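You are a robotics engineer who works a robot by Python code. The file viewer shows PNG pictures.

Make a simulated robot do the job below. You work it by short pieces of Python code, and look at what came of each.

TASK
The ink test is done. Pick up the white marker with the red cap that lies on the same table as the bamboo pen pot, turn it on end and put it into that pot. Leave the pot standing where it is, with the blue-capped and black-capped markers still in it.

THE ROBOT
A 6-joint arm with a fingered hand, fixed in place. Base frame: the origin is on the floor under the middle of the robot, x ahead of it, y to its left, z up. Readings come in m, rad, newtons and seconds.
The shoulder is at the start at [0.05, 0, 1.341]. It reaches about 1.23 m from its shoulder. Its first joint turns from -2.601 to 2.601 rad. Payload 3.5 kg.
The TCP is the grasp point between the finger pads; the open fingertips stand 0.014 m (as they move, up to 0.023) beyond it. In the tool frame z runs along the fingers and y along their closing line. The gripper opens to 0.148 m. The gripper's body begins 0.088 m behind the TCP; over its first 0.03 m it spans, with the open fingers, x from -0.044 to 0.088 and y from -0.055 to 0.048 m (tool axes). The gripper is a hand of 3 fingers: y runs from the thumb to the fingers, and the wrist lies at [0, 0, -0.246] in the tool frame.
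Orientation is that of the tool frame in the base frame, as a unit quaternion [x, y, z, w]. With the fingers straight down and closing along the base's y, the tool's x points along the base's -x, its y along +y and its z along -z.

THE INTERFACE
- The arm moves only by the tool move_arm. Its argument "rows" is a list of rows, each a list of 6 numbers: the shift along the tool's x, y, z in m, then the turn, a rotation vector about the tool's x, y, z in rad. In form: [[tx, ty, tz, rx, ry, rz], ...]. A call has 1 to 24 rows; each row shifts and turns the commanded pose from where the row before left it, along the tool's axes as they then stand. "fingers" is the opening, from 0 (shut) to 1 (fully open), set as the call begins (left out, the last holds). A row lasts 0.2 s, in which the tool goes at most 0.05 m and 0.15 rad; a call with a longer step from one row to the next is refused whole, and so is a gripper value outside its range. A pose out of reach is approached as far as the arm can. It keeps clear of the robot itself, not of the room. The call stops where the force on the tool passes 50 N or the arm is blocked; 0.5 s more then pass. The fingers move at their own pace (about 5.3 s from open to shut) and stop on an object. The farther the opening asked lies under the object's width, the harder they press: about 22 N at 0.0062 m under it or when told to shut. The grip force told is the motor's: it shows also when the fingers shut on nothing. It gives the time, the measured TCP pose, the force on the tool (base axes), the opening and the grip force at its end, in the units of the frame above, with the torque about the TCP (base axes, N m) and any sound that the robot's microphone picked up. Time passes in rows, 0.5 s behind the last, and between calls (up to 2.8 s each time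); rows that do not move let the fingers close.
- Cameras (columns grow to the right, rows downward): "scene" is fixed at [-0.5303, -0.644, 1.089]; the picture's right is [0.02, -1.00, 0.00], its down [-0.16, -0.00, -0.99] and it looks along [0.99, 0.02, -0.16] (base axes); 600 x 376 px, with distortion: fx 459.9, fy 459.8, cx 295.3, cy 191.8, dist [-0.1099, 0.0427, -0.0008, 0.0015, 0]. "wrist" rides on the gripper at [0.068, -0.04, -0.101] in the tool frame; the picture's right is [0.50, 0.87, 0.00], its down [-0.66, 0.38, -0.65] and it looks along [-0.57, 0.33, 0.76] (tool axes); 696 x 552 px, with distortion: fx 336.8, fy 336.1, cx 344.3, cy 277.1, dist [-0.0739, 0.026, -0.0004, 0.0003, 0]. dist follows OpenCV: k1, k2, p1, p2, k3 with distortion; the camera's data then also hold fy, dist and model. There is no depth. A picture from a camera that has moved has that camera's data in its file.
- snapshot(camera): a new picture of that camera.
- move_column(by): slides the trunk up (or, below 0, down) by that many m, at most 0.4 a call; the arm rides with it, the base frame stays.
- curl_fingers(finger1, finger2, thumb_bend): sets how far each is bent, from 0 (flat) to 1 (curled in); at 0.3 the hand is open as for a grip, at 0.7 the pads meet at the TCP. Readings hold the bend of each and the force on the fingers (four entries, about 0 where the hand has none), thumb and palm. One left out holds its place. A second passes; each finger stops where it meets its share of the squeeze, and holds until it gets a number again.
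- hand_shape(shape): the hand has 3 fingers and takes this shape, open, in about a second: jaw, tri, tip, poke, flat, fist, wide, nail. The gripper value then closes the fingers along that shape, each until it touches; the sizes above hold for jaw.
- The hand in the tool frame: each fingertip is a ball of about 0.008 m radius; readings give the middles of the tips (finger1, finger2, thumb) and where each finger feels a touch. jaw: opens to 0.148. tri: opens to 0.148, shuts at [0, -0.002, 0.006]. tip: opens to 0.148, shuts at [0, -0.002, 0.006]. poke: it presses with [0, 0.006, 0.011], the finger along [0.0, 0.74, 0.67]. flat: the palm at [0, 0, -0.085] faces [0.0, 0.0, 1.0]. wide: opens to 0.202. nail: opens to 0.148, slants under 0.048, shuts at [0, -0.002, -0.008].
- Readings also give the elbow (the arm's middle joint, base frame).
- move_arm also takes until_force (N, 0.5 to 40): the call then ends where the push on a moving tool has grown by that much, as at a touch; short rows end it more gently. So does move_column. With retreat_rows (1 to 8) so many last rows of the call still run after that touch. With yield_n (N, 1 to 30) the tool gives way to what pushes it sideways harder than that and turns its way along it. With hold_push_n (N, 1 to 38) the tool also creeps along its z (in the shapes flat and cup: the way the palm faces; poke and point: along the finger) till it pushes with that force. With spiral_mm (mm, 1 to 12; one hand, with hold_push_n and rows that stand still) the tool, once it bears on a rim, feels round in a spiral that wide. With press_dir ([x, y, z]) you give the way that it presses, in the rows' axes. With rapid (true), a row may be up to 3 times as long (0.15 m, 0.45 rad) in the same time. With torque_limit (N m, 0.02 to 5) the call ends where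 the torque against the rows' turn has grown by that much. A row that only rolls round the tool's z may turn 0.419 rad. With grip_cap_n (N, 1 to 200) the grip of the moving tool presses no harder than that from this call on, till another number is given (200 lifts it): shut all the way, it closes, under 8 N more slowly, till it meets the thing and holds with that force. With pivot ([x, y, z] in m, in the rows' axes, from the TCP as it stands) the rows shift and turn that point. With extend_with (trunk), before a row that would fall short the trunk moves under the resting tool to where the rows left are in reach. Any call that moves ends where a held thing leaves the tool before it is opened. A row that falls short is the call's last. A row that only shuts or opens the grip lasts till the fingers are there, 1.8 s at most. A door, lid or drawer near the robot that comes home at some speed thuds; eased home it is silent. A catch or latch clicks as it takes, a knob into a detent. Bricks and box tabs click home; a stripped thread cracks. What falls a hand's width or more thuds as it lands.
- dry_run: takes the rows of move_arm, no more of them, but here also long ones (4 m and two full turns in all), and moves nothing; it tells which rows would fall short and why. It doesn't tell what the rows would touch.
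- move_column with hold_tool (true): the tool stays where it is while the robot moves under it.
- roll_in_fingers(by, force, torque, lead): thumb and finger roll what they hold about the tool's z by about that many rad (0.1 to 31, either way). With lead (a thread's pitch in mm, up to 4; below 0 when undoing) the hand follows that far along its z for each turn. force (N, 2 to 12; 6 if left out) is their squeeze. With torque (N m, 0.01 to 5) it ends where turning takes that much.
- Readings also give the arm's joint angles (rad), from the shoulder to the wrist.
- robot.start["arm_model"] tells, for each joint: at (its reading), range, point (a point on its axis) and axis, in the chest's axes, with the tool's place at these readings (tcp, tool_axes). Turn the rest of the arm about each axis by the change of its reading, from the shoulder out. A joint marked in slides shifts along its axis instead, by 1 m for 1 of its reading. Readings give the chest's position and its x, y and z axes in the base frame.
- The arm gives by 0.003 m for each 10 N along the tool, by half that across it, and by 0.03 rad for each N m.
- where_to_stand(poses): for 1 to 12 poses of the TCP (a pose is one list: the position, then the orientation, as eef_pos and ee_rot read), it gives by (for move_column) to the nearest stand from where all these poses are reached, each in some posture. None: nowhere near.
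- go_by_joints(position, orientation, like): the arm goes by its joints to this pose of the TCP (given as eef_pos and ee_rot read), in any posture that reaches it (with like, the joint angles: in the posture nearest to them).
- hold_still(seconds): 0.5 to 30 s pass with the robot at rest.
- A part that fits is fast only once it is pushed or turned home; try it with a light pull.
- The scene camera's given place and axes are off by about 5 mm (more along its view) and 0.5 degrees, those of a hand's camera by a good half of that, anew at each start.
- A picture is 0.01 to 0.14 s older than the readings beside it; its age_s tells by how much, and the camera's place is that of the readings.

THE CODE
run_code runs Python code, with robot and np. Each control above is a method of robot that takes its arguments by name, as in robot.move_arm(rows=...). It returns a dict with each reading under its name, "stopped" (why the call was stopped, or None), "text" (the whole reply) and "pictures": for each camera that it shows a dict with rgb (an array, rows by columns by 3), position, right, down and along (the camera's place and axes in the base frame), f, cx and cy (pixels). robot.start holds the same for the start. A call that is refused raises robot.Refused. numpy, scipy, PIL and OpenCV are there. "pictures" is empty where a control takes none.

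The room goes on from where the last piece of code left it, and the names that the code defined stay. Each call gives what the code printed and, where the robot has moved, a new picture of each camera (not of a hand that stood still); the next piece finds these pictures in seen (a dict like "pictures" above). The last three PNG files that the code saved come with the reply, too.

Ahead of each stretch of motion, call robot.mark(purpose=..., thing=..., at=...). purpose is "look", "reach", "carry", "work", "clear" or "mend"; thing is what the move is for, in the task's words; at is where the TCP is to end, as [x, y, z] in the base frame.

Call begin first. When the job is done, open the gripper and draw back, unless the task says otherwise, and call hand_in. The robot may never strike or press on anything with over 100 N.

Request:
begin()

```text
The code runs in /workdir/runs/start0.
time_s: 0.0
eef_pos: [-0.0377, -0.5552, 1.0962]
ee_rot: [0.001, 1.0, 0.0, 0.0]
force: [-0.5, 0.0, -0.1]
wrist_torque: [-0.03, -0.02, 0.03]
gripper_width: 0.1478
gripper_force: 0.1
shape: jaw
bend: [0.3, 0.3, 0.3]
finger forces: [0.1, 0.0, 0.0, 0.1, 0.1, 0.0]
fingertips: [[0.0708, 0.0412, 0.0056], [-0.0702, 0.0422, 0.0062], [-0.0005, -0.0825, 0.0061]]
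joint angles: [1.728, 0.0, 0.061, 0.061, 0.0, -1.571, 2.985]
elbow: [-0.0208, -0.4561, 1.3412]
trunk travel left (down, up): [-0.856, 0.114]
chest position: [0.0006, -0.0002, 1.341]
chest axes: [[1.0, 0.0002, 0.0001], [-0.0002, 1.0, 0.0], [-0.0001, 0.0, 1.0]]
at 0 s; pictures: scene, wrist
```

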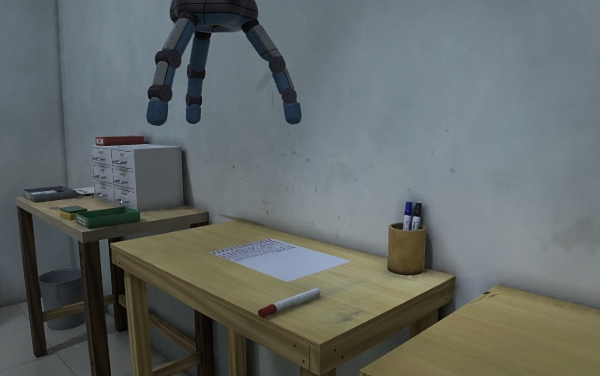

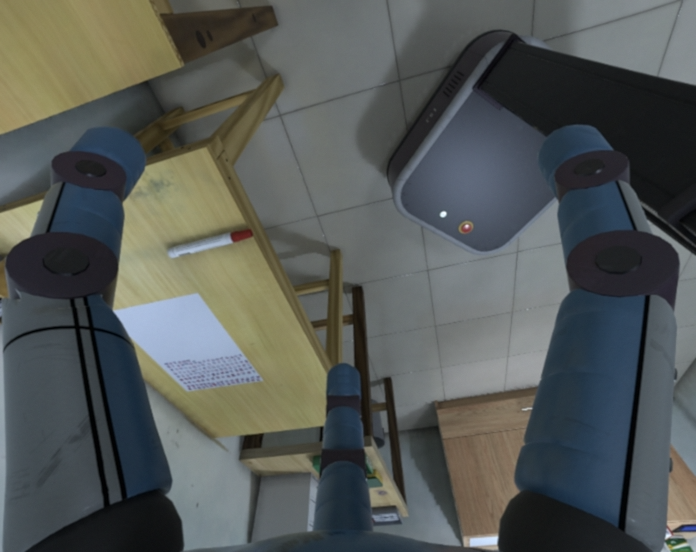

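```python
import cv2, json
from PIL import Image
s=robot.start
for k,v in s.items():
    if k not in('pictures','text'): print(k,v)
for c,p in s['pictures'].items():
    print(c,{k:(v if k!='rgb' else v.shape) for k,v in p.items()})
sc=s['pictures']['scene']; wr=s['pictures']['wrist']
def crop(p,x0,y0,x1,y1,k,name):
    im=Image.fromarray(np.asarray(p['rgb']).astype(np.uint8)).crop((x0,y0,x1,y1)).resize(((x1-x0)*k,(y1-y0)*k),Image.BICUBIC)
    im.save(name)
crop(sc,230,180,470,360,5,'a.png')
crop(wr,130,190,290,290,7,'b.png')
```

```text
stopped None
time_s 0.0
eef_pos [-0.0377, -0.5552, 1.0962]
ee_rot [0.001, 1.0, 0.0, 0.0]
force [-0.5, 0.0, -0.1]
wrist_torque [-0.03, -0.02, 0.03]
gripper_width 0.1478
gripper_force 0.1
shape jaw
bend [0.3, 0.3, 0.3]
finger forces [0.1, 0.0, 0.0, 0.1, 0.1, 0.0]
fingertips [[0.0708, 0.0412, 0.0056], [-0.0702, 0.0422, 0.0062], [-0.0005, -0.0825, 0.0061]]
joint angles [1.728, 0.0, 0.061, 0.061, 0.0, -1.571, 2.985]
elbow [-0.0208, -0.4561, 1.3412]
trunk travel left (down, up) [-0.856, 0.114]
chest position [0.0006, -0.0002, 1.341]
chest axes [[1.0, 0.0002, 0.0001], [-0.0002, 1.0, 0.0], [-0.0001, 0.0, 1.0]]
arm_model {'at': [1.72718, 0.0, 0.06109, 0.06109, 0.00017, -1.57062, 2.98504], 'range': [[-2.56563, 2.56563], [0.0, 0.0], [0.0, 0.27925], [0.0, 0.27925], [-2.86234, 2.86234], [-2.00713, 2.00713], [-3.00197, 3.00197]], 'point': [[0.0501, 0.0, -0.1099], [0.0501, 0.0001, 0.0001], [-0.0092, -0.3763, 0.0001], [-0.0218, -0.4564, 0.0001], [-0.0218, -0.4564, 0.0001], [-0.0374, -0.5552, 0.0001], [-0.0374, -0.5552, -0.0649]], 'axis': [[-0.0001, 0.0, -1.0], [0.0, 0.0, 0.0], [-0.1557, -0.9878, 0.0001], [-0.1557, -0.9878, 0.0001], [-0.1557, -0.9878, 0.0001], [-0.9878, 0.1557, 0.0], [0.0, -0.0002, -1.0]], 'slides': [False, False, True, True, False, False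, False], 'tcp': [-0.0374, -0.5552, -0.2456], 'tool_axes': [[-1.0, -0.0003, 0.0], [-0.0003, 1.0, -0.0002], [0.0, -0.0002, -1.0]]}
scene {'position': array([-0.5303, -0.644 ,  1.089 ]), 'right': array([ 0.0157, -0.9999,  0.    ]), 'down': array([-0.1575, -0.0025, -0.9875]), 'along': array([ 0.9874,  0.0155, -0.1575]), 'f': 459.9, 'cx': 295.3, 'cy': 191.8, 'fy': 459.8, 'dist': array([-0.1099,  0.0427, -0.0008,  0.0015,  0.    ]), 'model': 'radial', 'age_s': 0.031, 'rgb': (376, 600, 3)}
wrist {'position': array([-0.107 , -0.5964,  1.1964]), 'right': array([-5.00e-01,  8.66e-01, -6.00e-04]), 'down': array([0.6551, 0.3787, 0.6538]), 'along': array([ 0.5664,  0.3266, -0.7567]), 'f': 336.8, 'cx': 344.3, 'cy': 277.1, 'fy': 336.1, 'dist': array([-0.0739,  0.026 , -0.0004,  0.0003,  0.    ]), 'model': 'radial', 'age_s': 0.039, 'rgb': (552, 696, 3)}
at 0 s; pictures: a.png, b.png
```

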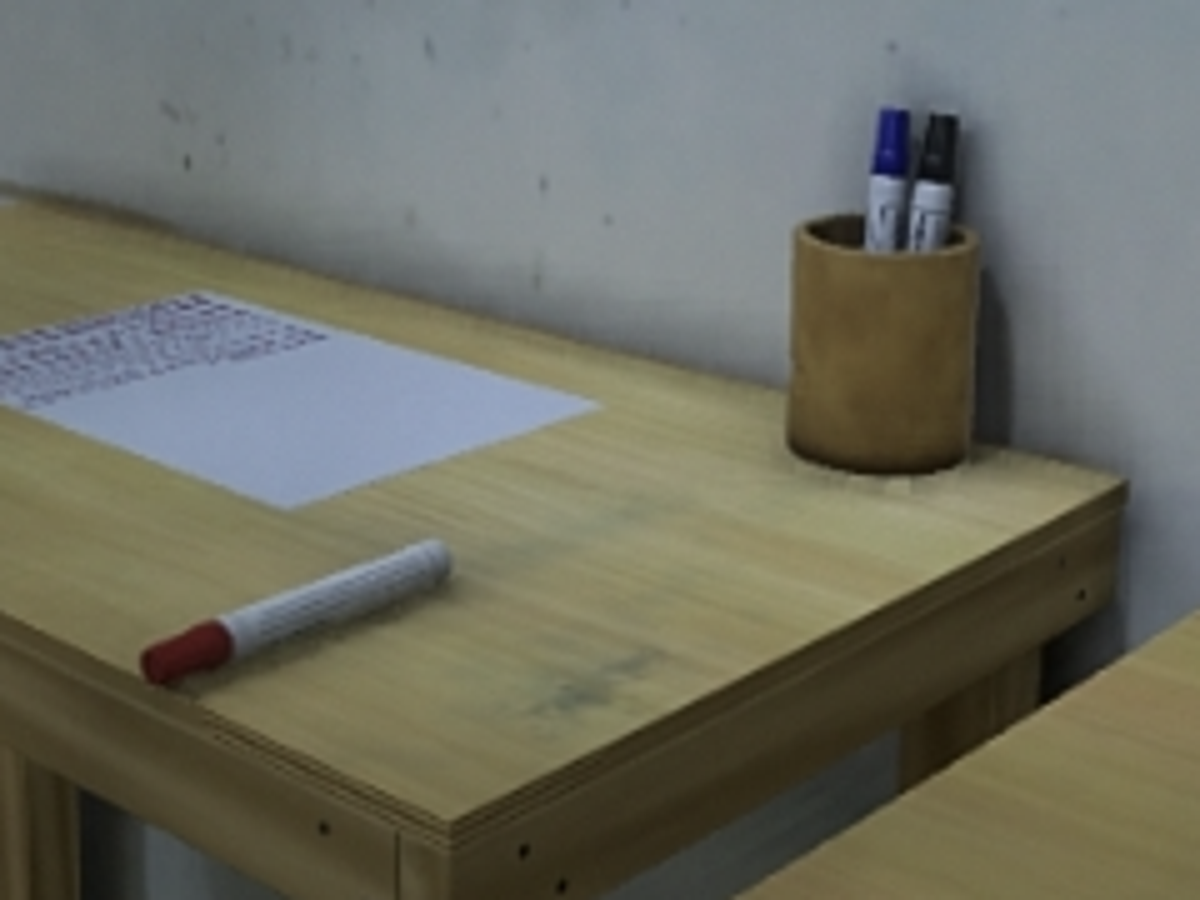

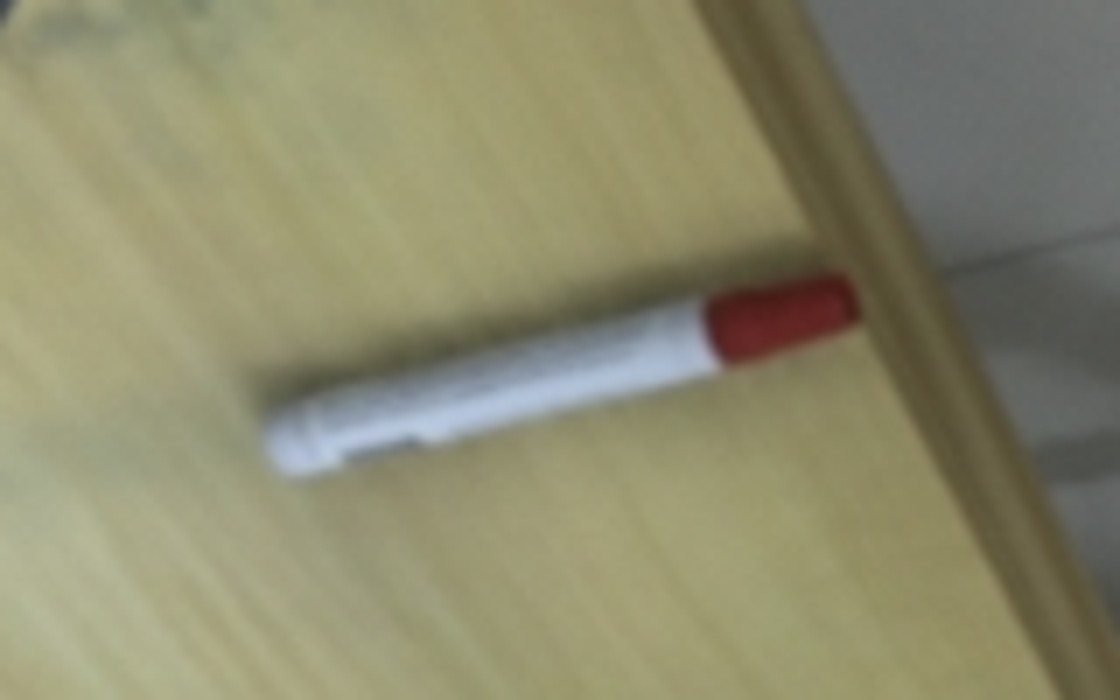

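```python
from scipy.spatial.transform import Rotation as Rot
def ray(p,u,v):
    K=np.array([[p['f'],0,p['cx']],[0,p['fy'],p['cy']],[0,0,1]])
    x,y=cv2.undistortPointsIter(np.array([[[u,v]]],float),K,np.array(p['dist'],float),None,None,(3,100,1e-9))[0,0]
    d=x*np.array(p['right'])+y*np.array(p['down'])+np.array(p['along'])
    return np.array(p['position']),d/np.linalg.norm(d)
def proj(p,X):
    X=np.atleast_2d(X)-p['position']
    c=np.stack([X@p['right'],X@p['down'],X@p['along']],1)
    K=np.array([[p['f'],0,p['cx']],[0,p['fy'],p['cy']],[0,0,1]])
    return cv2.projectPoints(c,np.zeros(3),np.zeros(3),K,np.array(p['dist'],float))[0][:,0]
def tri(*rs):
    A=np.zeros((3,3));b=np.zeros(3)
    for o,d in rs:
        M=np.eye(3)-np.outer(d,d);A+=M;b+=M@o
    X=np.linalg.solve(A,b)
    return X.round(4),[round(float(np.linalg.norm(np.cross(X-o,d))),4) for o,d in rs]
def onz(p,u,v,z):
    o,d=ray(p,u,v);return (o+d*(z-o[2])/d[2]).round(4)
A=lambda x,y:(230+x/5-.5,180+y/5-.5)
B=lambda x,y:(130+x/7-.5,190+y/7-.5)
print('cap end',tri(ray(sc,*A(150,665)),ray(wr,*B(855,298))))
print('cap joint',tri(ray(sc,*A(226,638)),ray(wr,*B(712,333))))
print('tail',tri(ray(sc,*A(445,558)),ray(wr,*B(272,440))))
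print('paper corner',tri(ray(sc,*A(288,509)),ray(wr,197,293)))
print('paper corner2',tri(ray(sc,208,253),ray(wr,263,381)))
print('paper corner3',tri(ray(sc,*A(203,290)),ray(wr,187,391)))
print('table corner',tri(ray(sc,*A(452,825)),ray(wr,206,146)))
crop(wr,100,100,360,460,4,'b.png')
crop(sc,375,190,445,285,12,'a.png')
crop(sc,100,200,360,376,5,'c.png')
```

```text
cap end (array([ 0.2105, -0.5744,  0.7606]), [0.0037, 0.0037])
cap joint (array([ 0.2355, -0.5991,  0.7603]), [0.0038, 0.0038])
tail (array([ 0.3158, -0.6801,  0.7604]), [0.0046, 0.0046])
paper corner (array([ 0.3965, -0.6163,  0.75  ]), [0.0043, 0.0043])
paper corner2 (array([ 0.6353, -0.3983,  0.7379]), [0.0039, 0.0039])
paper corner3 (array([ 0.7661, -0.5548,  0.748 ]), [0.0045, 0.0045])
table corner (array([ 0.1182, -0.675 ,  0.7504]), [0.0038, 0.0038])
at 0 s; pictures: b.png, a.png, c.png
```

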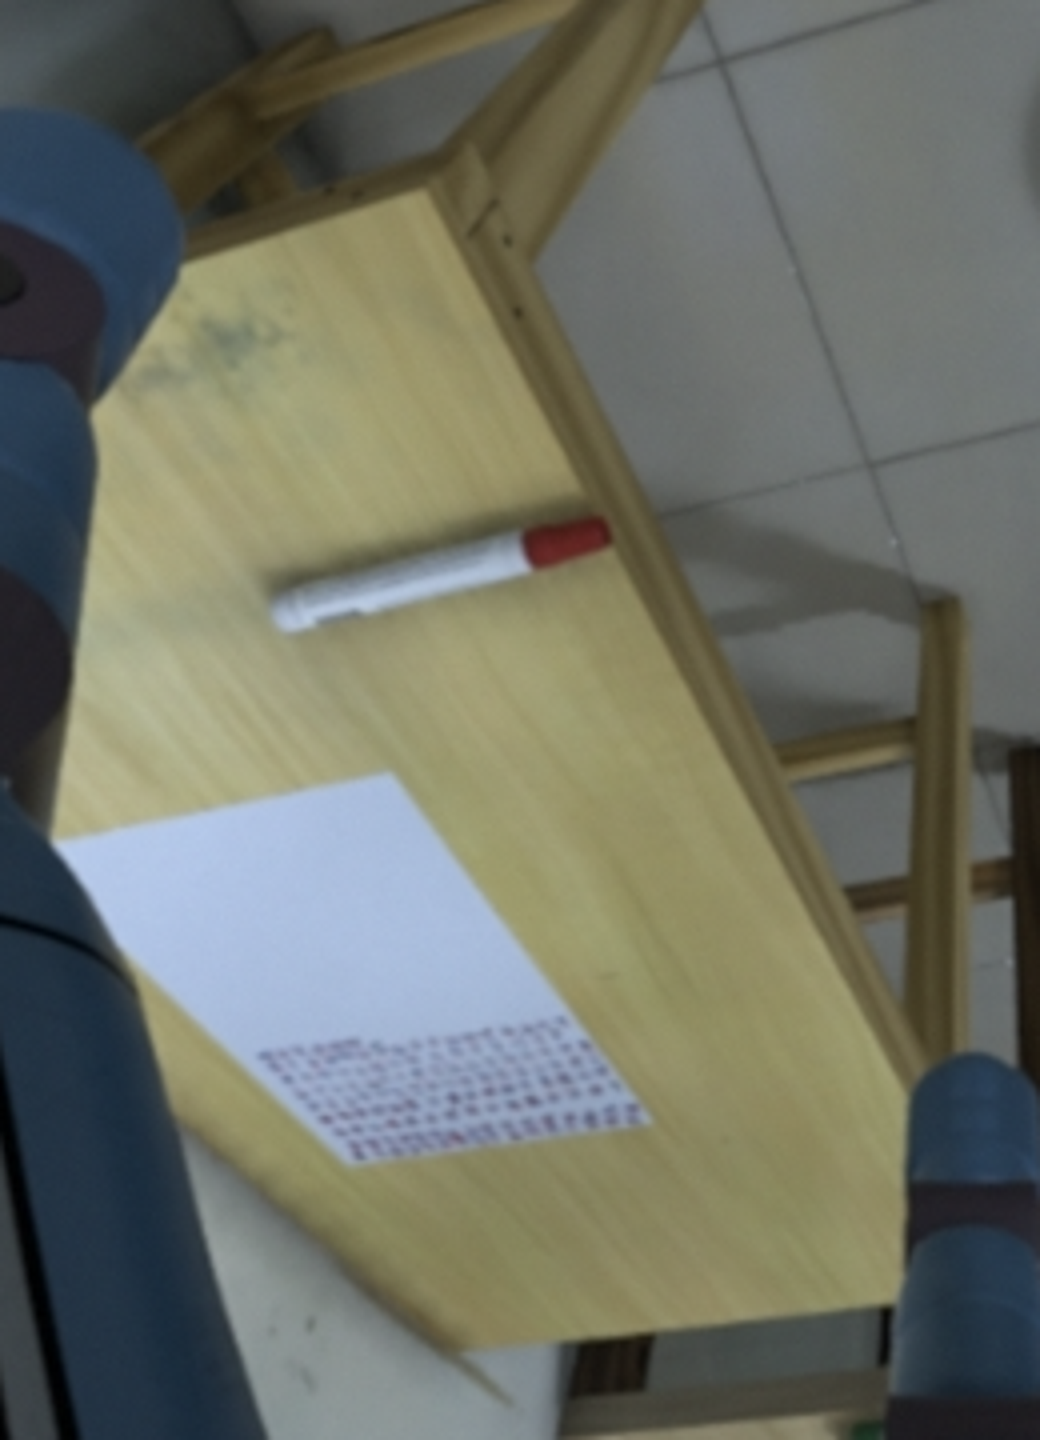

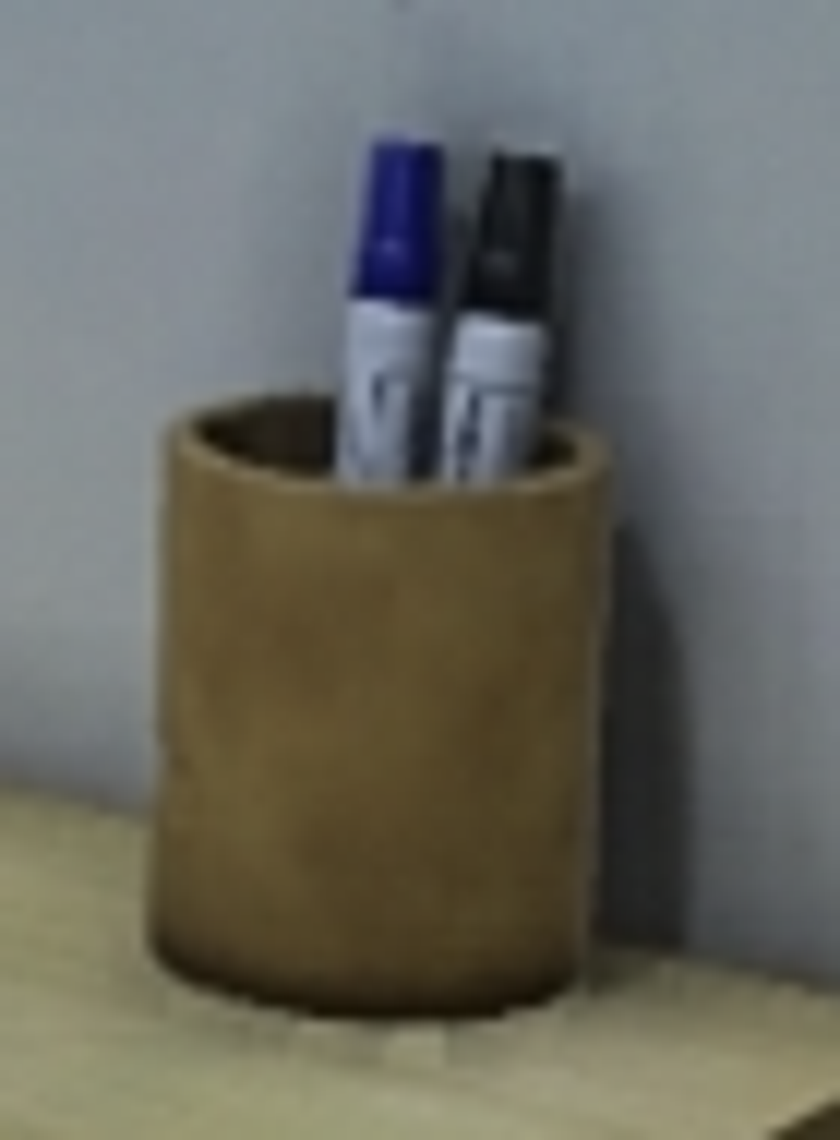

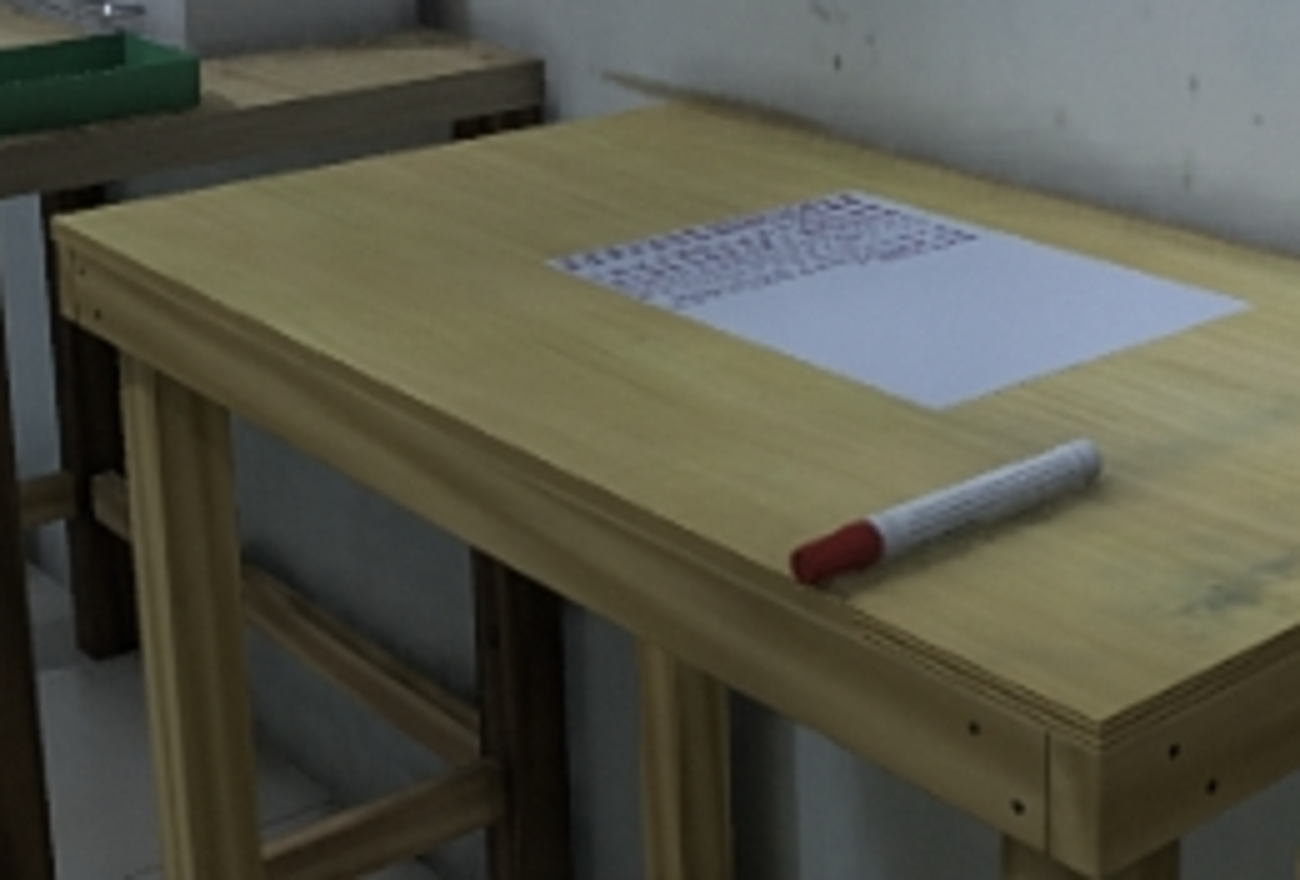

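```python
zt=0.75
P=lambda x,y:(375+x/12-.5,190+y/12-.5)
print('pot front bottom',onz(sc,*P(375,1022),zt),'left',onz(sc,*P(150,945),zt),'right',onz(sc,*P(588,965),zt))
print('table corners',onz(sc,*A(452,825),zt),onz(sc,*A(1128,480),zt),onz(sc,110,243,zt),onz(sc,234,220,zt))
print('paper',onz(sc,*A(603,406),zt),onz(sc,*A(288,509),zt),onz(sc,*A(203,290),zt),onz(sc,208.5,252,zt))
print('wall base',onz(sc,*A(700,370),zt),onz(sc,*A(300,270),zt),onz(sc,*A(1040,455),zt))
# fit pot
from scipy.optimize import least_squares
def circ(c,r,z,n=200):
    t=np.linspace(0,2*np.pi,n);return np.stack([c[0]+r*np.cos(t),c[1]+r*np.sin(t),np.full(n,z)],1)
def res(q):
    c=q[:2];r=q[2];h=q[3]
    b=proj(sc,circ(c,r,zt,720));t=proj(sc,circ(c,r,zt+h,720))
    return [b[:,0].min()-P(148,0)[0],b[:,0].max()-P(590,0)[0],b[:,1].max()-P(0,1022)[1],t[:,0].min()-P(167,0)[0],t[:,0].max()-P(615,0)[0],t[:,1].min()-P(0,388)[1],t[:,1].max()-P(0,503)[1]]
r=least_squares(res,[.45,-.88,.04,.1],diff_step=1e-4);print(r.x,r.fun)
# fingertips seen in scene
R0=Rot.from_quat(s['ee_rot']);p0=np.array(s['eef_pos'])
print(proj(sc,p0+R0.apply(s['fingertips'])))
crop(sc,130,0,330,140,6,'a.png')
```

```text
pot front bottom [ 0.4373 -0.8724  0.75  ] left [ 0.482  -0.8388  0.75  ] right [ 0.4692 -0.9202  0.75  ]
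table corners [ 0.1171 -0.6712  0.75  ] [ 0.43   -0.9804  0.75  ] [ 0.6795 -0.1081  0.75  ] [ 0.985  -0.4125  0.75  ]
paper [ 0.5391 -0.7597  0.75  ] [ 0.3943 -0.6121  0.75  ] [ 0.7562 -0.551   0.75  ] [ 0.6052 -0.4022  0.75  ]
wall base [ 0.5996 -0.8153  0.75  ] [ 0.8041 -0.6057  0.75  ] [ 0.4646 -0.9511  0.75  ]
[ 0.47880177 -0.8799862   0.04158854  0.09938351] [-0.06033914 -0.02787604 -0.0038045  -0.06047745  0.14576583  0.54347986
 -0.49919473]
[[161.30999292 117.57613805]
 [195.56476618 118.20697735]
 [296.67591746 117.58716689]]
at 0 s; pictures: a.png
```

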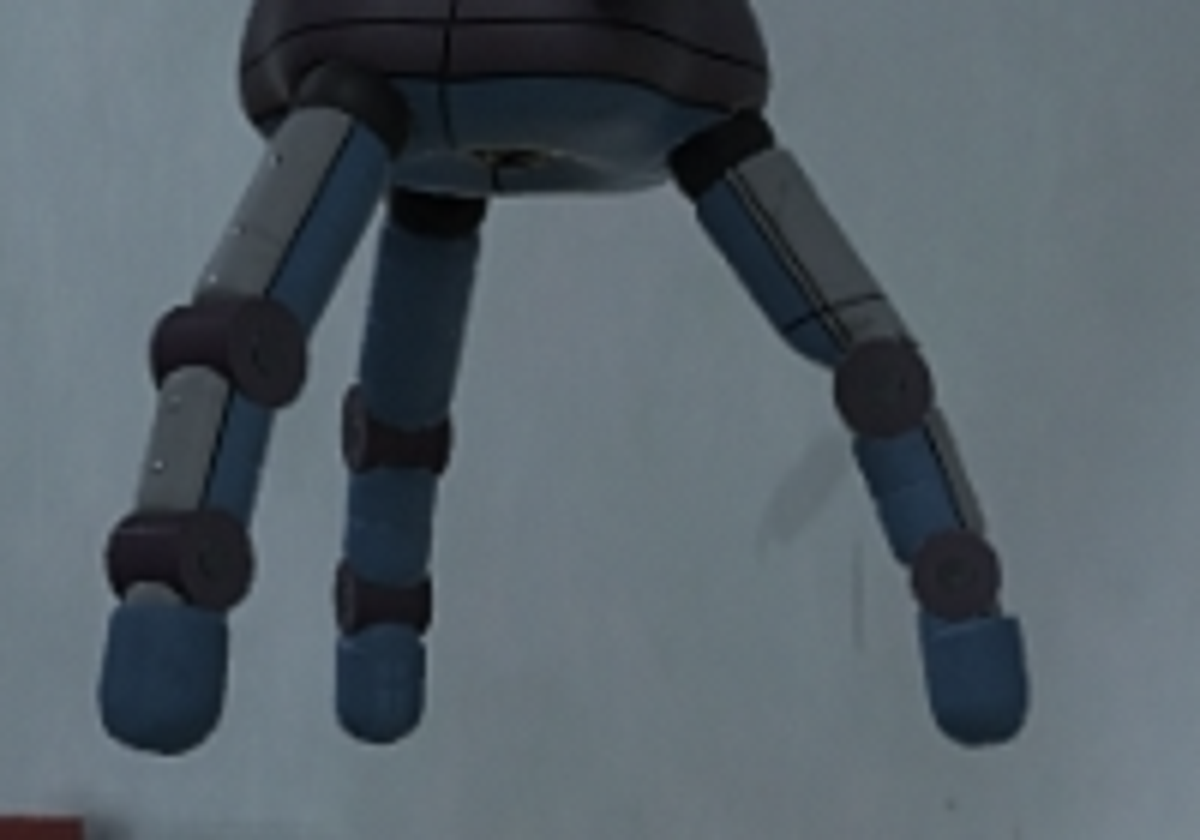

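```python
U=np.array([.7057,-.7085,0]);U/=np.linalg.norm(U);Z=np.array([0,0,1.]);V=np.cross(Z,U)
def frame(x,z):
    z=np.array(z,float);z/=np.linalg.norm(z);x=np.array(x,float);x=x-z*(x@z);x/=np.linalg.norm(x)
    return Rot.from_matrix(np.stack([x,np.cross(z,x),z],1))
def rows_from(poses):
    out=[]
    for (pa,Ra),(pb,Rb) in zip(poses[:-1],poses[1:]):
        out.append([float(a) for a in np.r_[Ra.inv().apply(np.array(pb)-pa),(Ra.inv()*Rb).as_rotvec()]])
    return out
RA=frame(U,-Z);RB=frame(-U,-Z);RI=frame(Z,U)
pg=np.array([0.295,-0.659,0.77]);pi_=np.array([0.47,-0.87,1.0])
print(robot.dry_run(rows=[[0,0,0.2,0,0,0]])['text'])
print(robot.dry_run(rows=rows_from([(p0,R0),(pg+[0,0,.08],RA),(pg,RA),(pg+[0,0,.08],RA),(pi_,RI),(pi_-[0,0,.11],RI)]))['text'])
print(robot.dry_run(rows=rows_from([(p0,R0),(pg+[0,0,.08],RB)]))['text'])
print(robot.where_to_stand(poses=[list(pg)+list(RA.as_quat())])['text'])
print(robot.where_to_stand(poses=[list(pi_)+list(RI.as_quat())])['text'])
```

```text
would fall short: row 1 (row 1: joint 6 at its end (1 is at the shoulder); short by 0.199 m and 0.0 rad; the last pose is in reach with the trunk moved by -0.2 m; with extend_with the robot looks for a place from which the rows are in reach)
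fingertips at the last pose, as now bent (base frame): [[-0.108, -0.514, 0.889], [0.034, -0.514, 0.889], [-0.037, -0.637, 0.889]]
would fall short: row 1, 2, 3, 4, 5 (row 1: joint 6 at its end (1 is at the shoulder); short by 0.425 m and 2.356 rad; the last pose is in reach with the trunk moved by -0.45 m; with extend_with the robot looks for a place from which the rows are in reach)
fingertips at the last pose, as now bent (base frame): [[0.446, -0.902, 0.96], [0.446, -0.902, 0.818], [0.533, -0.815, 0.889]]
would fall short: row 1 (row 1: joint 6 at its end (1 is at the shoulder); short by 0.425 m and 0.785 rad; no clear posture reaches the last pose from here; with extend_with the robot looks for a place from which the rows are in reach)
fingertips at the last pose, as now bent (base frame): [[0.274, -0.579, 0.843], [0.375, -0.68, 0.843], [0.237, -0.716, 0.843]]
by: None
by: None
at 0 s; pictures: scene, wrist
```

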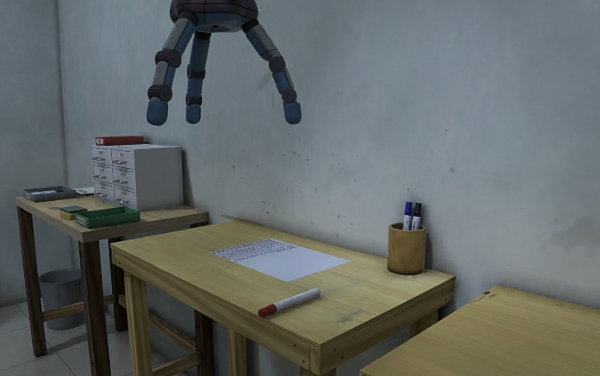

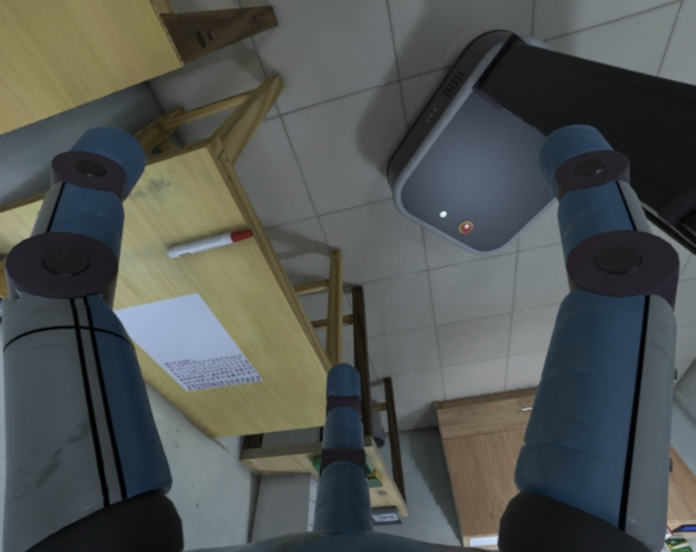

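```python
def dr(rows): 
    try: return robot.dry_run(rows=rows)['text'].split('\nfingertips')[0]
    except robot.Refused as e: return 'REFUSED '+str(e)
for d in (0.005,0.01,0.02,0.03,0.04,0.05,0.07,0.1,-0.01,-0.02,-0.03,-0.05,-0.1):
    print(d,dr([[0,0,d,0,0,0]]))
ph=np.array([pg[0],pg[1],p0[2]])
print('A',dr(rows_from([(p0,R0),(ph,RA)])))
print('B short',dr(rows_from([(p0,R0),(ph,RB)])))
print('B long',dr(rows_from([(p0,R0),((p0+ph)/2,RA),(ph,frame(V,-Z)),(ph,RB)])))
for z in (0.76,0.77,0.796,0.8,0.846,0.85,0.9):
    print(z,robot.where_to_stand(poses=[[pg[0],pg[1],z]+list(RA.as_quat())])['text'],robot.where_to_stand(poses=[[pg[0],pg[1],z]+list(RB.as_quat())])['text'])
```

```text
0.005 would fall short: row 1 (row 1: joint 6 at its end (1 is at the shoulder); short by 0.005 m and 0.0 rad; no clear posture reaches the last pose from here; with extend_with the robot looks for a place from which the rows are in reach)
0.01 would fall short: row 1 (row 1: joint 6 at its end (1 is at the shoulder); short by 0.01 m and 0.0 rad; no clear posture reaches the last pose from here; with extend_with the robot looks for a place from which the rows are in reach)
0.02 would fall short: row 1 (row 1: joint 6 at its end (1 is at the shoulder); short by 0.02 m and 0.0 rad; no clear posture reaches the last pose from here; with extend_with the robot looks for a place from which the rows are in reach)
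0.03 would fall short: row 1 (row 1: joint 6 at its end (1 is at the shoulder); short by 0.03 m and 0.0 rad; no clear posture reaches the last pose from here; with extend_with the robot looks for a place from which the rows are in reach)
0.04 would fall short: row 1 (row 1: joint 6 at its end (1 is at the shoulder); short by 0.039 m and 0.0 rad; no clear posture reaches the last pose from here; with extend_with the robot looks for a place from which the rows are in reach)
0.05 would fall short: row 1 (row 1: joint 6 at its end (1 is at the shoulder); short by 0.049 m and 0.0 rad; the last pose is in reach with the trunk moved by -0.05 m; with extend_with the robot looks for a place from which the rows are in reach)
0.07 would fall short: row 1 (row 1: joint 6 at its end (1 is at the shoulder); short by 0.07 m and 0.0 rad; no clear posture reaches the last pose from here; with extend_with the robot looks for a place from which the rows are in reach)
0.1 would fall short: row 1 (row 1: joint 6 at its end (1 is at the shoulder); short by 0.099 m and 0.0 rad; the last pose is in reach with the trunk moved by -0.1 m; with extend_with the robot looks for a place from which the rows are in reach)
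-0.01 would fall short: row 1 (row 1: joint 6 at its end (1 is at the shoulder); short by 0.01 m and 0.0 rad; no clear posture reaches the last pose from here; with extend_with the robot looks for a place from which the rows are in reach)
-0.02 would fall short: row 1 (row 1: joint 6 at its end (1 is at the shoulder); short by 0.02 m and 0.0 rad; no clear posture reaches the last pose from here; with extend_with the robot looks for a place from which the rows are in reach)
-0.03 would fall short: row 1 (row 1: joint 6 at its end (1 is at the shoulder); short by 0.03 m and 0.0 rad; no clear posture reaches the last pose from here; with extend_with the robot looks for a place from which the rows are in reach)
-0.05 would fall short: row 1 (row 1: joint 6 at its end (1 is at the shoulder); short by 0.051 m and 0.0 rad; the last pose is in reach with the trunk moved by 0.05 m; with extend_with the robot looks for a place from which the rows are in reach)
-0.1 would fall short: row 1 (row 1: joint 6 at its end (1 is at the shoulder); short by 0.101 m and 0.0 rad; the last pose is in reach with the trunk moved by 0.1 m; with extend_with the robot looks for a place from which the rows are in reach)
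A every row is in reach
B short would fall short: row 1 (row 1: joint 6 at its end (1 is at the shoulder); short by 0.34 m and 0.785 rad; another posture of the arm reaches the last pose; with extend_with the robot looks for a place from which the rows are in reach)
B long every row is in reach
0.76 by: None by: None
0.77 by: None by: None
0.796 by: -0.3 by: -0.3
0.8 by: None by: None
0.846 by: None by: None
0.85 by: None by: None
0.9 by: None by: None
at 0 s; pictures: scene, wrist
```

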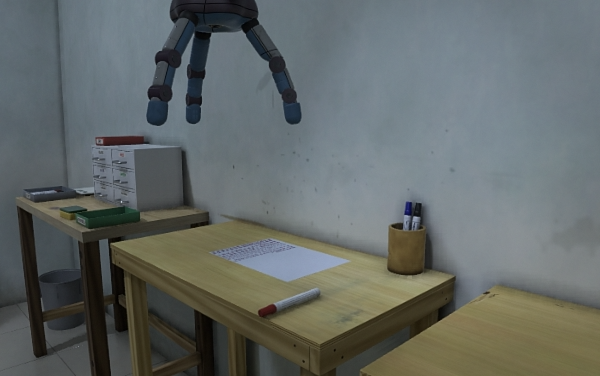

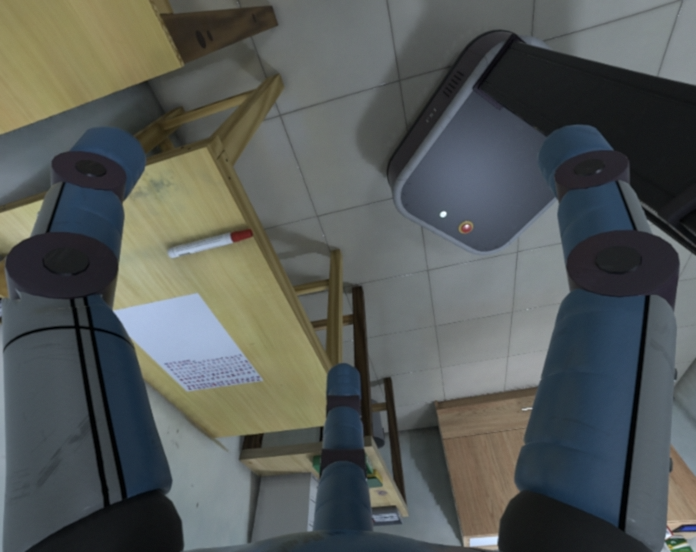

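```python
print(proj(wr,p0+R0.apply(s['fingertips'])))
def overlay(p,pts,box,k,name,lines=()):
    x0,y0,x1,y1=box
    im=np.array(Image.fromarray(np.asarray(p['rgb']).astype(np.uint8)).crop(box).resize(((x1-x0)*k,(y1-y0)*k),Image.BICUBIC))
    f=lambda uv:((uv-[x0,y0]+.5)*k).round().astype(np.int32)
    if len(pts):
        for q in f(proj(p,np.array(pts))): cv2.drawMarker(im,tuple(int(a) for a in q),(255,0,255),cv2.MARKER_CROSS,14,1)
    for L in lines: cv2.polylines(im,[f(proj(p,np.array(L)))],False,(0,255,0),1)
    Image.fromarray(im).save(name)
def adj(p,e):
    q=dict(p);M=np.stack([p['right'],p['down'],p['along']],1)
    q['position']=p['position']+M@e[:3];M=M@Rot.from_rotvec(e[3:]).as_matrix()
    q['right'],q['down'],q['along']=M.T;return q
views={'s':(sc,0),'w0':(wr,1)}
obs=[('s','tc',319.5,343.9),('s','p1',286.9,281.3),('s','p2',208.1,251.7),('s','p3',269.9,237.5),('s','p4',350.1,260.5),
('w0','tc',206.5,147),('w0','p1',197.25,292),('w0','p2',263.25,380),('w0','p3',187,391),
('s','cap',*A(152,666)),('s','joint',*A(220,641)),('s','tail',*A(438,561)),('w0','cap',*B(850,299)),('w0','joint',*B(718,331)),('w0','tail',*B(278,440))]
known=[('s',X,uv) for X,uv in zip(p0+R0.apply(s['fingertips']),[(156.5,116.2),(192.8,116.9),(292.7,116.5)])]
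init={'tc':(.118,-.675,0),'p1':(.396,-.616,0),'p2':(.605,-.402,0),'p3':(.756,-.551,0),'p4':(.539,-.76,0),'cap':(.21,-.574,.01),'joint':(.235,-.6,.01),'tail':(.316,-.68,.01)}
def BA(zprior=(0.75,0.05)):
    names=list(init)
    def un(q): return [q[:6],q[6:12]],q[12],{n:np.r_[q[13+2*i:15+2*i],q[12]+init[n][2]] for i,n in enumerate(names)}
    def res(q):
        E,z,X=un(q);C={k:adj(p,E[i]) for k,(p,i) in views.items()}
        r=list(E[0]/[.005,.005,.008,.009,.009,.009])+list(E[1]/[.003,.003,.004,.005,.005,.005])+[(z-zprior[0])/zprior[1]]
        for v,n,a,b in obs: r+=list((proj(C[v],X[n])[0]-[a,b])/.6)
        for v,Xk,uv in known: r+=list((proj(C[v],Xk)[0]-uv)/1.0)
        return r
    r=least_squares(res,np.r_[np.zeros(12),.75,np.ravel([init[n][:2] for n in names])],x_scale=.01)
    sd=np.sqrt(np.diag(np.linalg.inv(r.jac.T@r.jac)))
    E,z,X=un(r.x);print('E',np.round(E,4),'z',round(z,4),'+-',sd[12].round(4),'cost',r.cost)
    for i,n in enumerate(names): print(n,X[n].round(4),sd[13+2*i:15+2*i].round(4))
    return E,z,X,r
E,zt,X,r=BA()
print(np.linalg.norm(X['p1']-X['p2']),np.linalg.norm(X['p2']-X['p3']),np.linalg.norm(X['p1']-X['p4']),np.linalg.norm(X['cap']-X['tail']))
overlay(wr,p0+R0.apply(s['fingertips']),(0,80,696,480),2,'a.png')
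```

```text
[[565.6524288  158.30393554]
 [348.5640623  372.61391016]
 [128.72373743 156.4253921 ]]
E [[ 0.0031  0.0012  0.      0.0006  0.0027 -0.0034]
 [ 0.0006 -0.0003  0.0025  0.0007  0.0023  0.0003]] z 0.7484 +- 0.0045 cost 3.2548426313658028
tc [ 0.1201 -0.676   0.7484] [0.0058 0.0022]
p1 [ 0.3941 -0.6182  0.7484] [0.0095 0.0027]
p2 [ 0.6086 -0.4069  0.7484] [0.0133 0.0046]
p3 [ 0.7602 -0.557   0.7484] [0.0161 0.004 ]
p4 [ 0.5452 -0.767   0.7484] [0.0127 0.0041]
cap [ 0.2118 -0.5769  0.7584] [0.007  0.0023]
joint [ 0.2345 -0.5995  0.7584] [0.0073 0.0023]
tail [ 0.3155 -0.6803  0.7584] [0.0084 0.0026]
0.3011117899336374 0.21327574834578605 0.21197718013558225 0.14636347021604448
at 0 s; pictures: a.png
```

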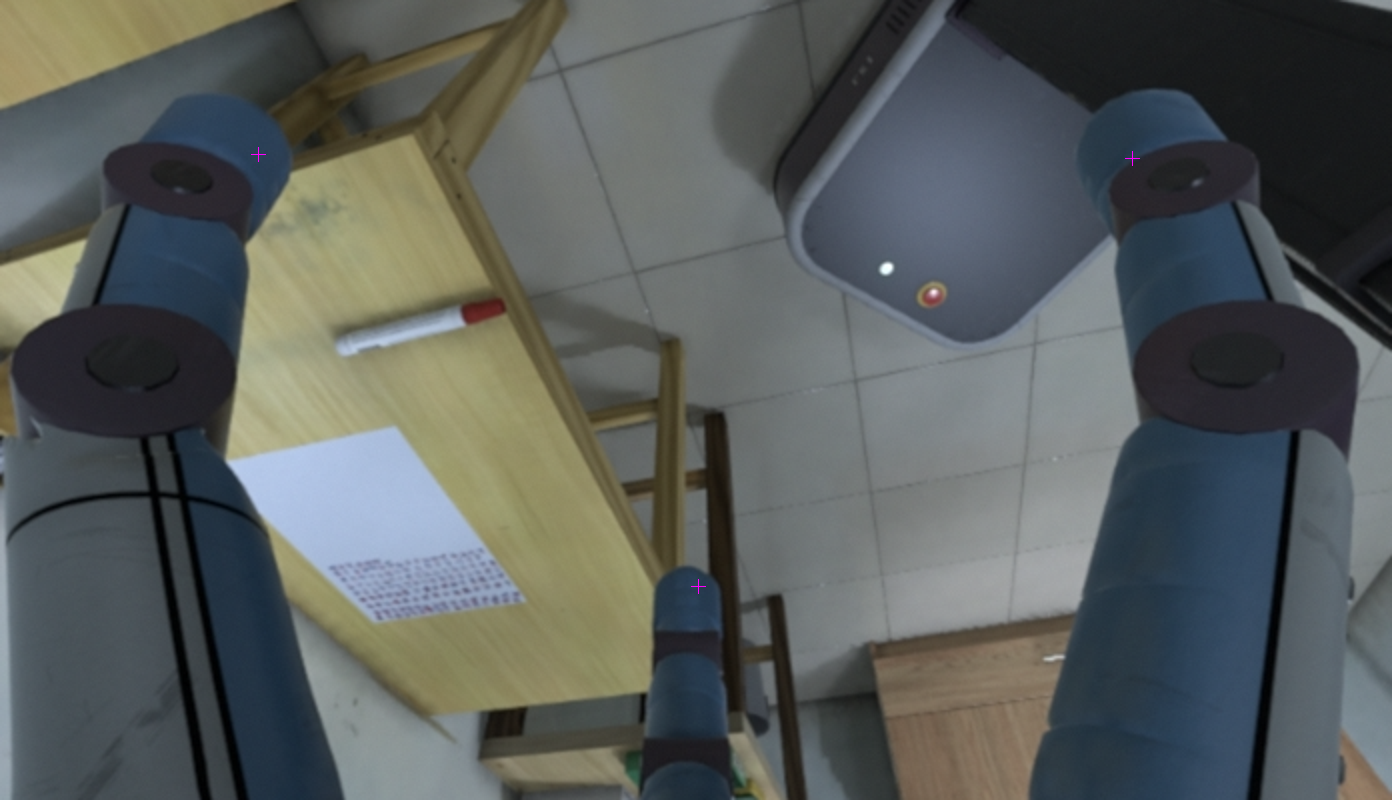

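```python
def ease(n,a=0.25):
    t=(np.arange(n)+.5)/n;v=np.minimum(1,np.minimum(t,1-t)/a);return np.r_[0,np.cumsum(v)/v.sum()]
def line(pa,Ra,pb,Rb,n):
    w=(Ra.inv()*Rb).as_rotvec()
    return [(pa+(pb-pa)*t,Ra*Rot.from_rotvec(w*t)) for t in ease(n)]
U=np.array([1,-1,0])/2**.5;V=np.cross(Z,U);RA=frame(U,-Z)
R0c=frame([-1,0,0],-Z)
tail=np.array([0.3115,-0.680,0]);g=tail-0.032*U-0.006*V
ph=np.array([g[0],g[1],p0[2]])
rows=rows_from(line(p0,R0c,ph,RA,22))
print(ph,np.linalg.norm(np.array(rows)[:,3:],axis=1).max(),dr(rows))
robot.mark(purpose='reach',thing='white marker with the red cap',at=[float(g[0]),float(g[1]),0.768])
r1=robot.move_arm(rows=rows,fingers=0.44);print(r1['text'])
```

```text
[ 0.28462994 -0.66161522  1.0962    ] 0.14240735929733978 every row is in reach
time_s: 4.8
eef_pos: [0.2842, -0.6628, 1.0956]
ee_rot: [0.923, -0.384, 0.0, -0.001]
force: [-0.7, 0.0, 0.3]
wrist_torque: [0.0, -0.01, 0.0]
gripper_width: 0.0655
gripper_force: 0.1
shape: jaw
bend: [0.53, 0.53, 0.52]
finger forces: [0.1, 0.0, 0.0, 0.0, 0.0, 0.1]
fingertips: [[0.0349, 0.0205, 0.0061], [-0.0352, 0.0191, 0.0049], [0.0, -0.0411, 0.0062]]
joint angles: [1.23, 0.0, 0.131, 0.131, 0.002, -1.573, 1.129]
elbow: [0.2476, -0.5702, 1.3415]
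joints allow a turn about the tool's z of: [1.745, -4.014]
trunk travel left (down, up): [-0.856, 0.114]
chest position: [0.0006, -0.0002, 1.341]
chest axes: [[1.0, 0.0, 0.0001], [0.0, 1.0, 0.0001], [-0.0001, -0.0001, 1.0]]
at 5 s; pictures: scene, wrist
```

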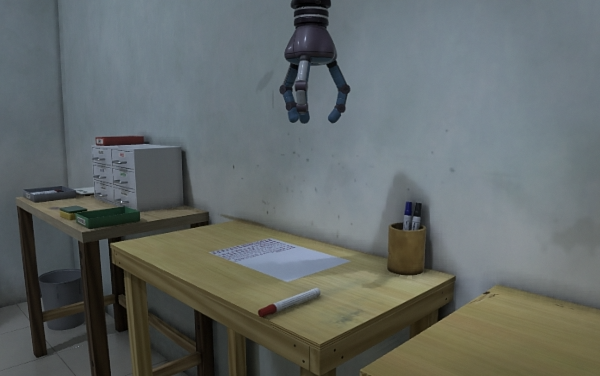

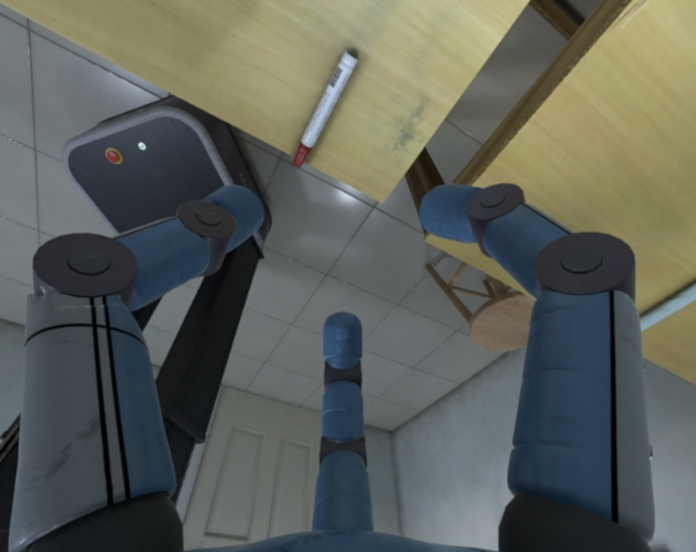

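```python
w1=seen['wrist'];s1=seen['scene']
p1=np.array(r1['eef_pos']);R1=Rot.from_quat(r1['ee_rot'])
overlay(w1,[X['cap'],X['joint'],X['tail'],X['tc']],(270,30,410,220),7,'a.png')
overlay(s1,p1+R1.apply(r1['fingertips']),(260,40,370,135),9,'b.png')
a=Image.fromarray(wr['rgb']).crop((425,195,485,245)).resize((600,500),Image.BICUBIC);b=Image.fromarray(w1['rgb']).crop((95,125,155,175)).resize((600,500),Image.BICUBIC)
Image.fromarray(np.hstack([np.array(a),np.array(b)])).save('c.png')
```

```text
at 5 s; pictures: a.png, b.png, c.png
```

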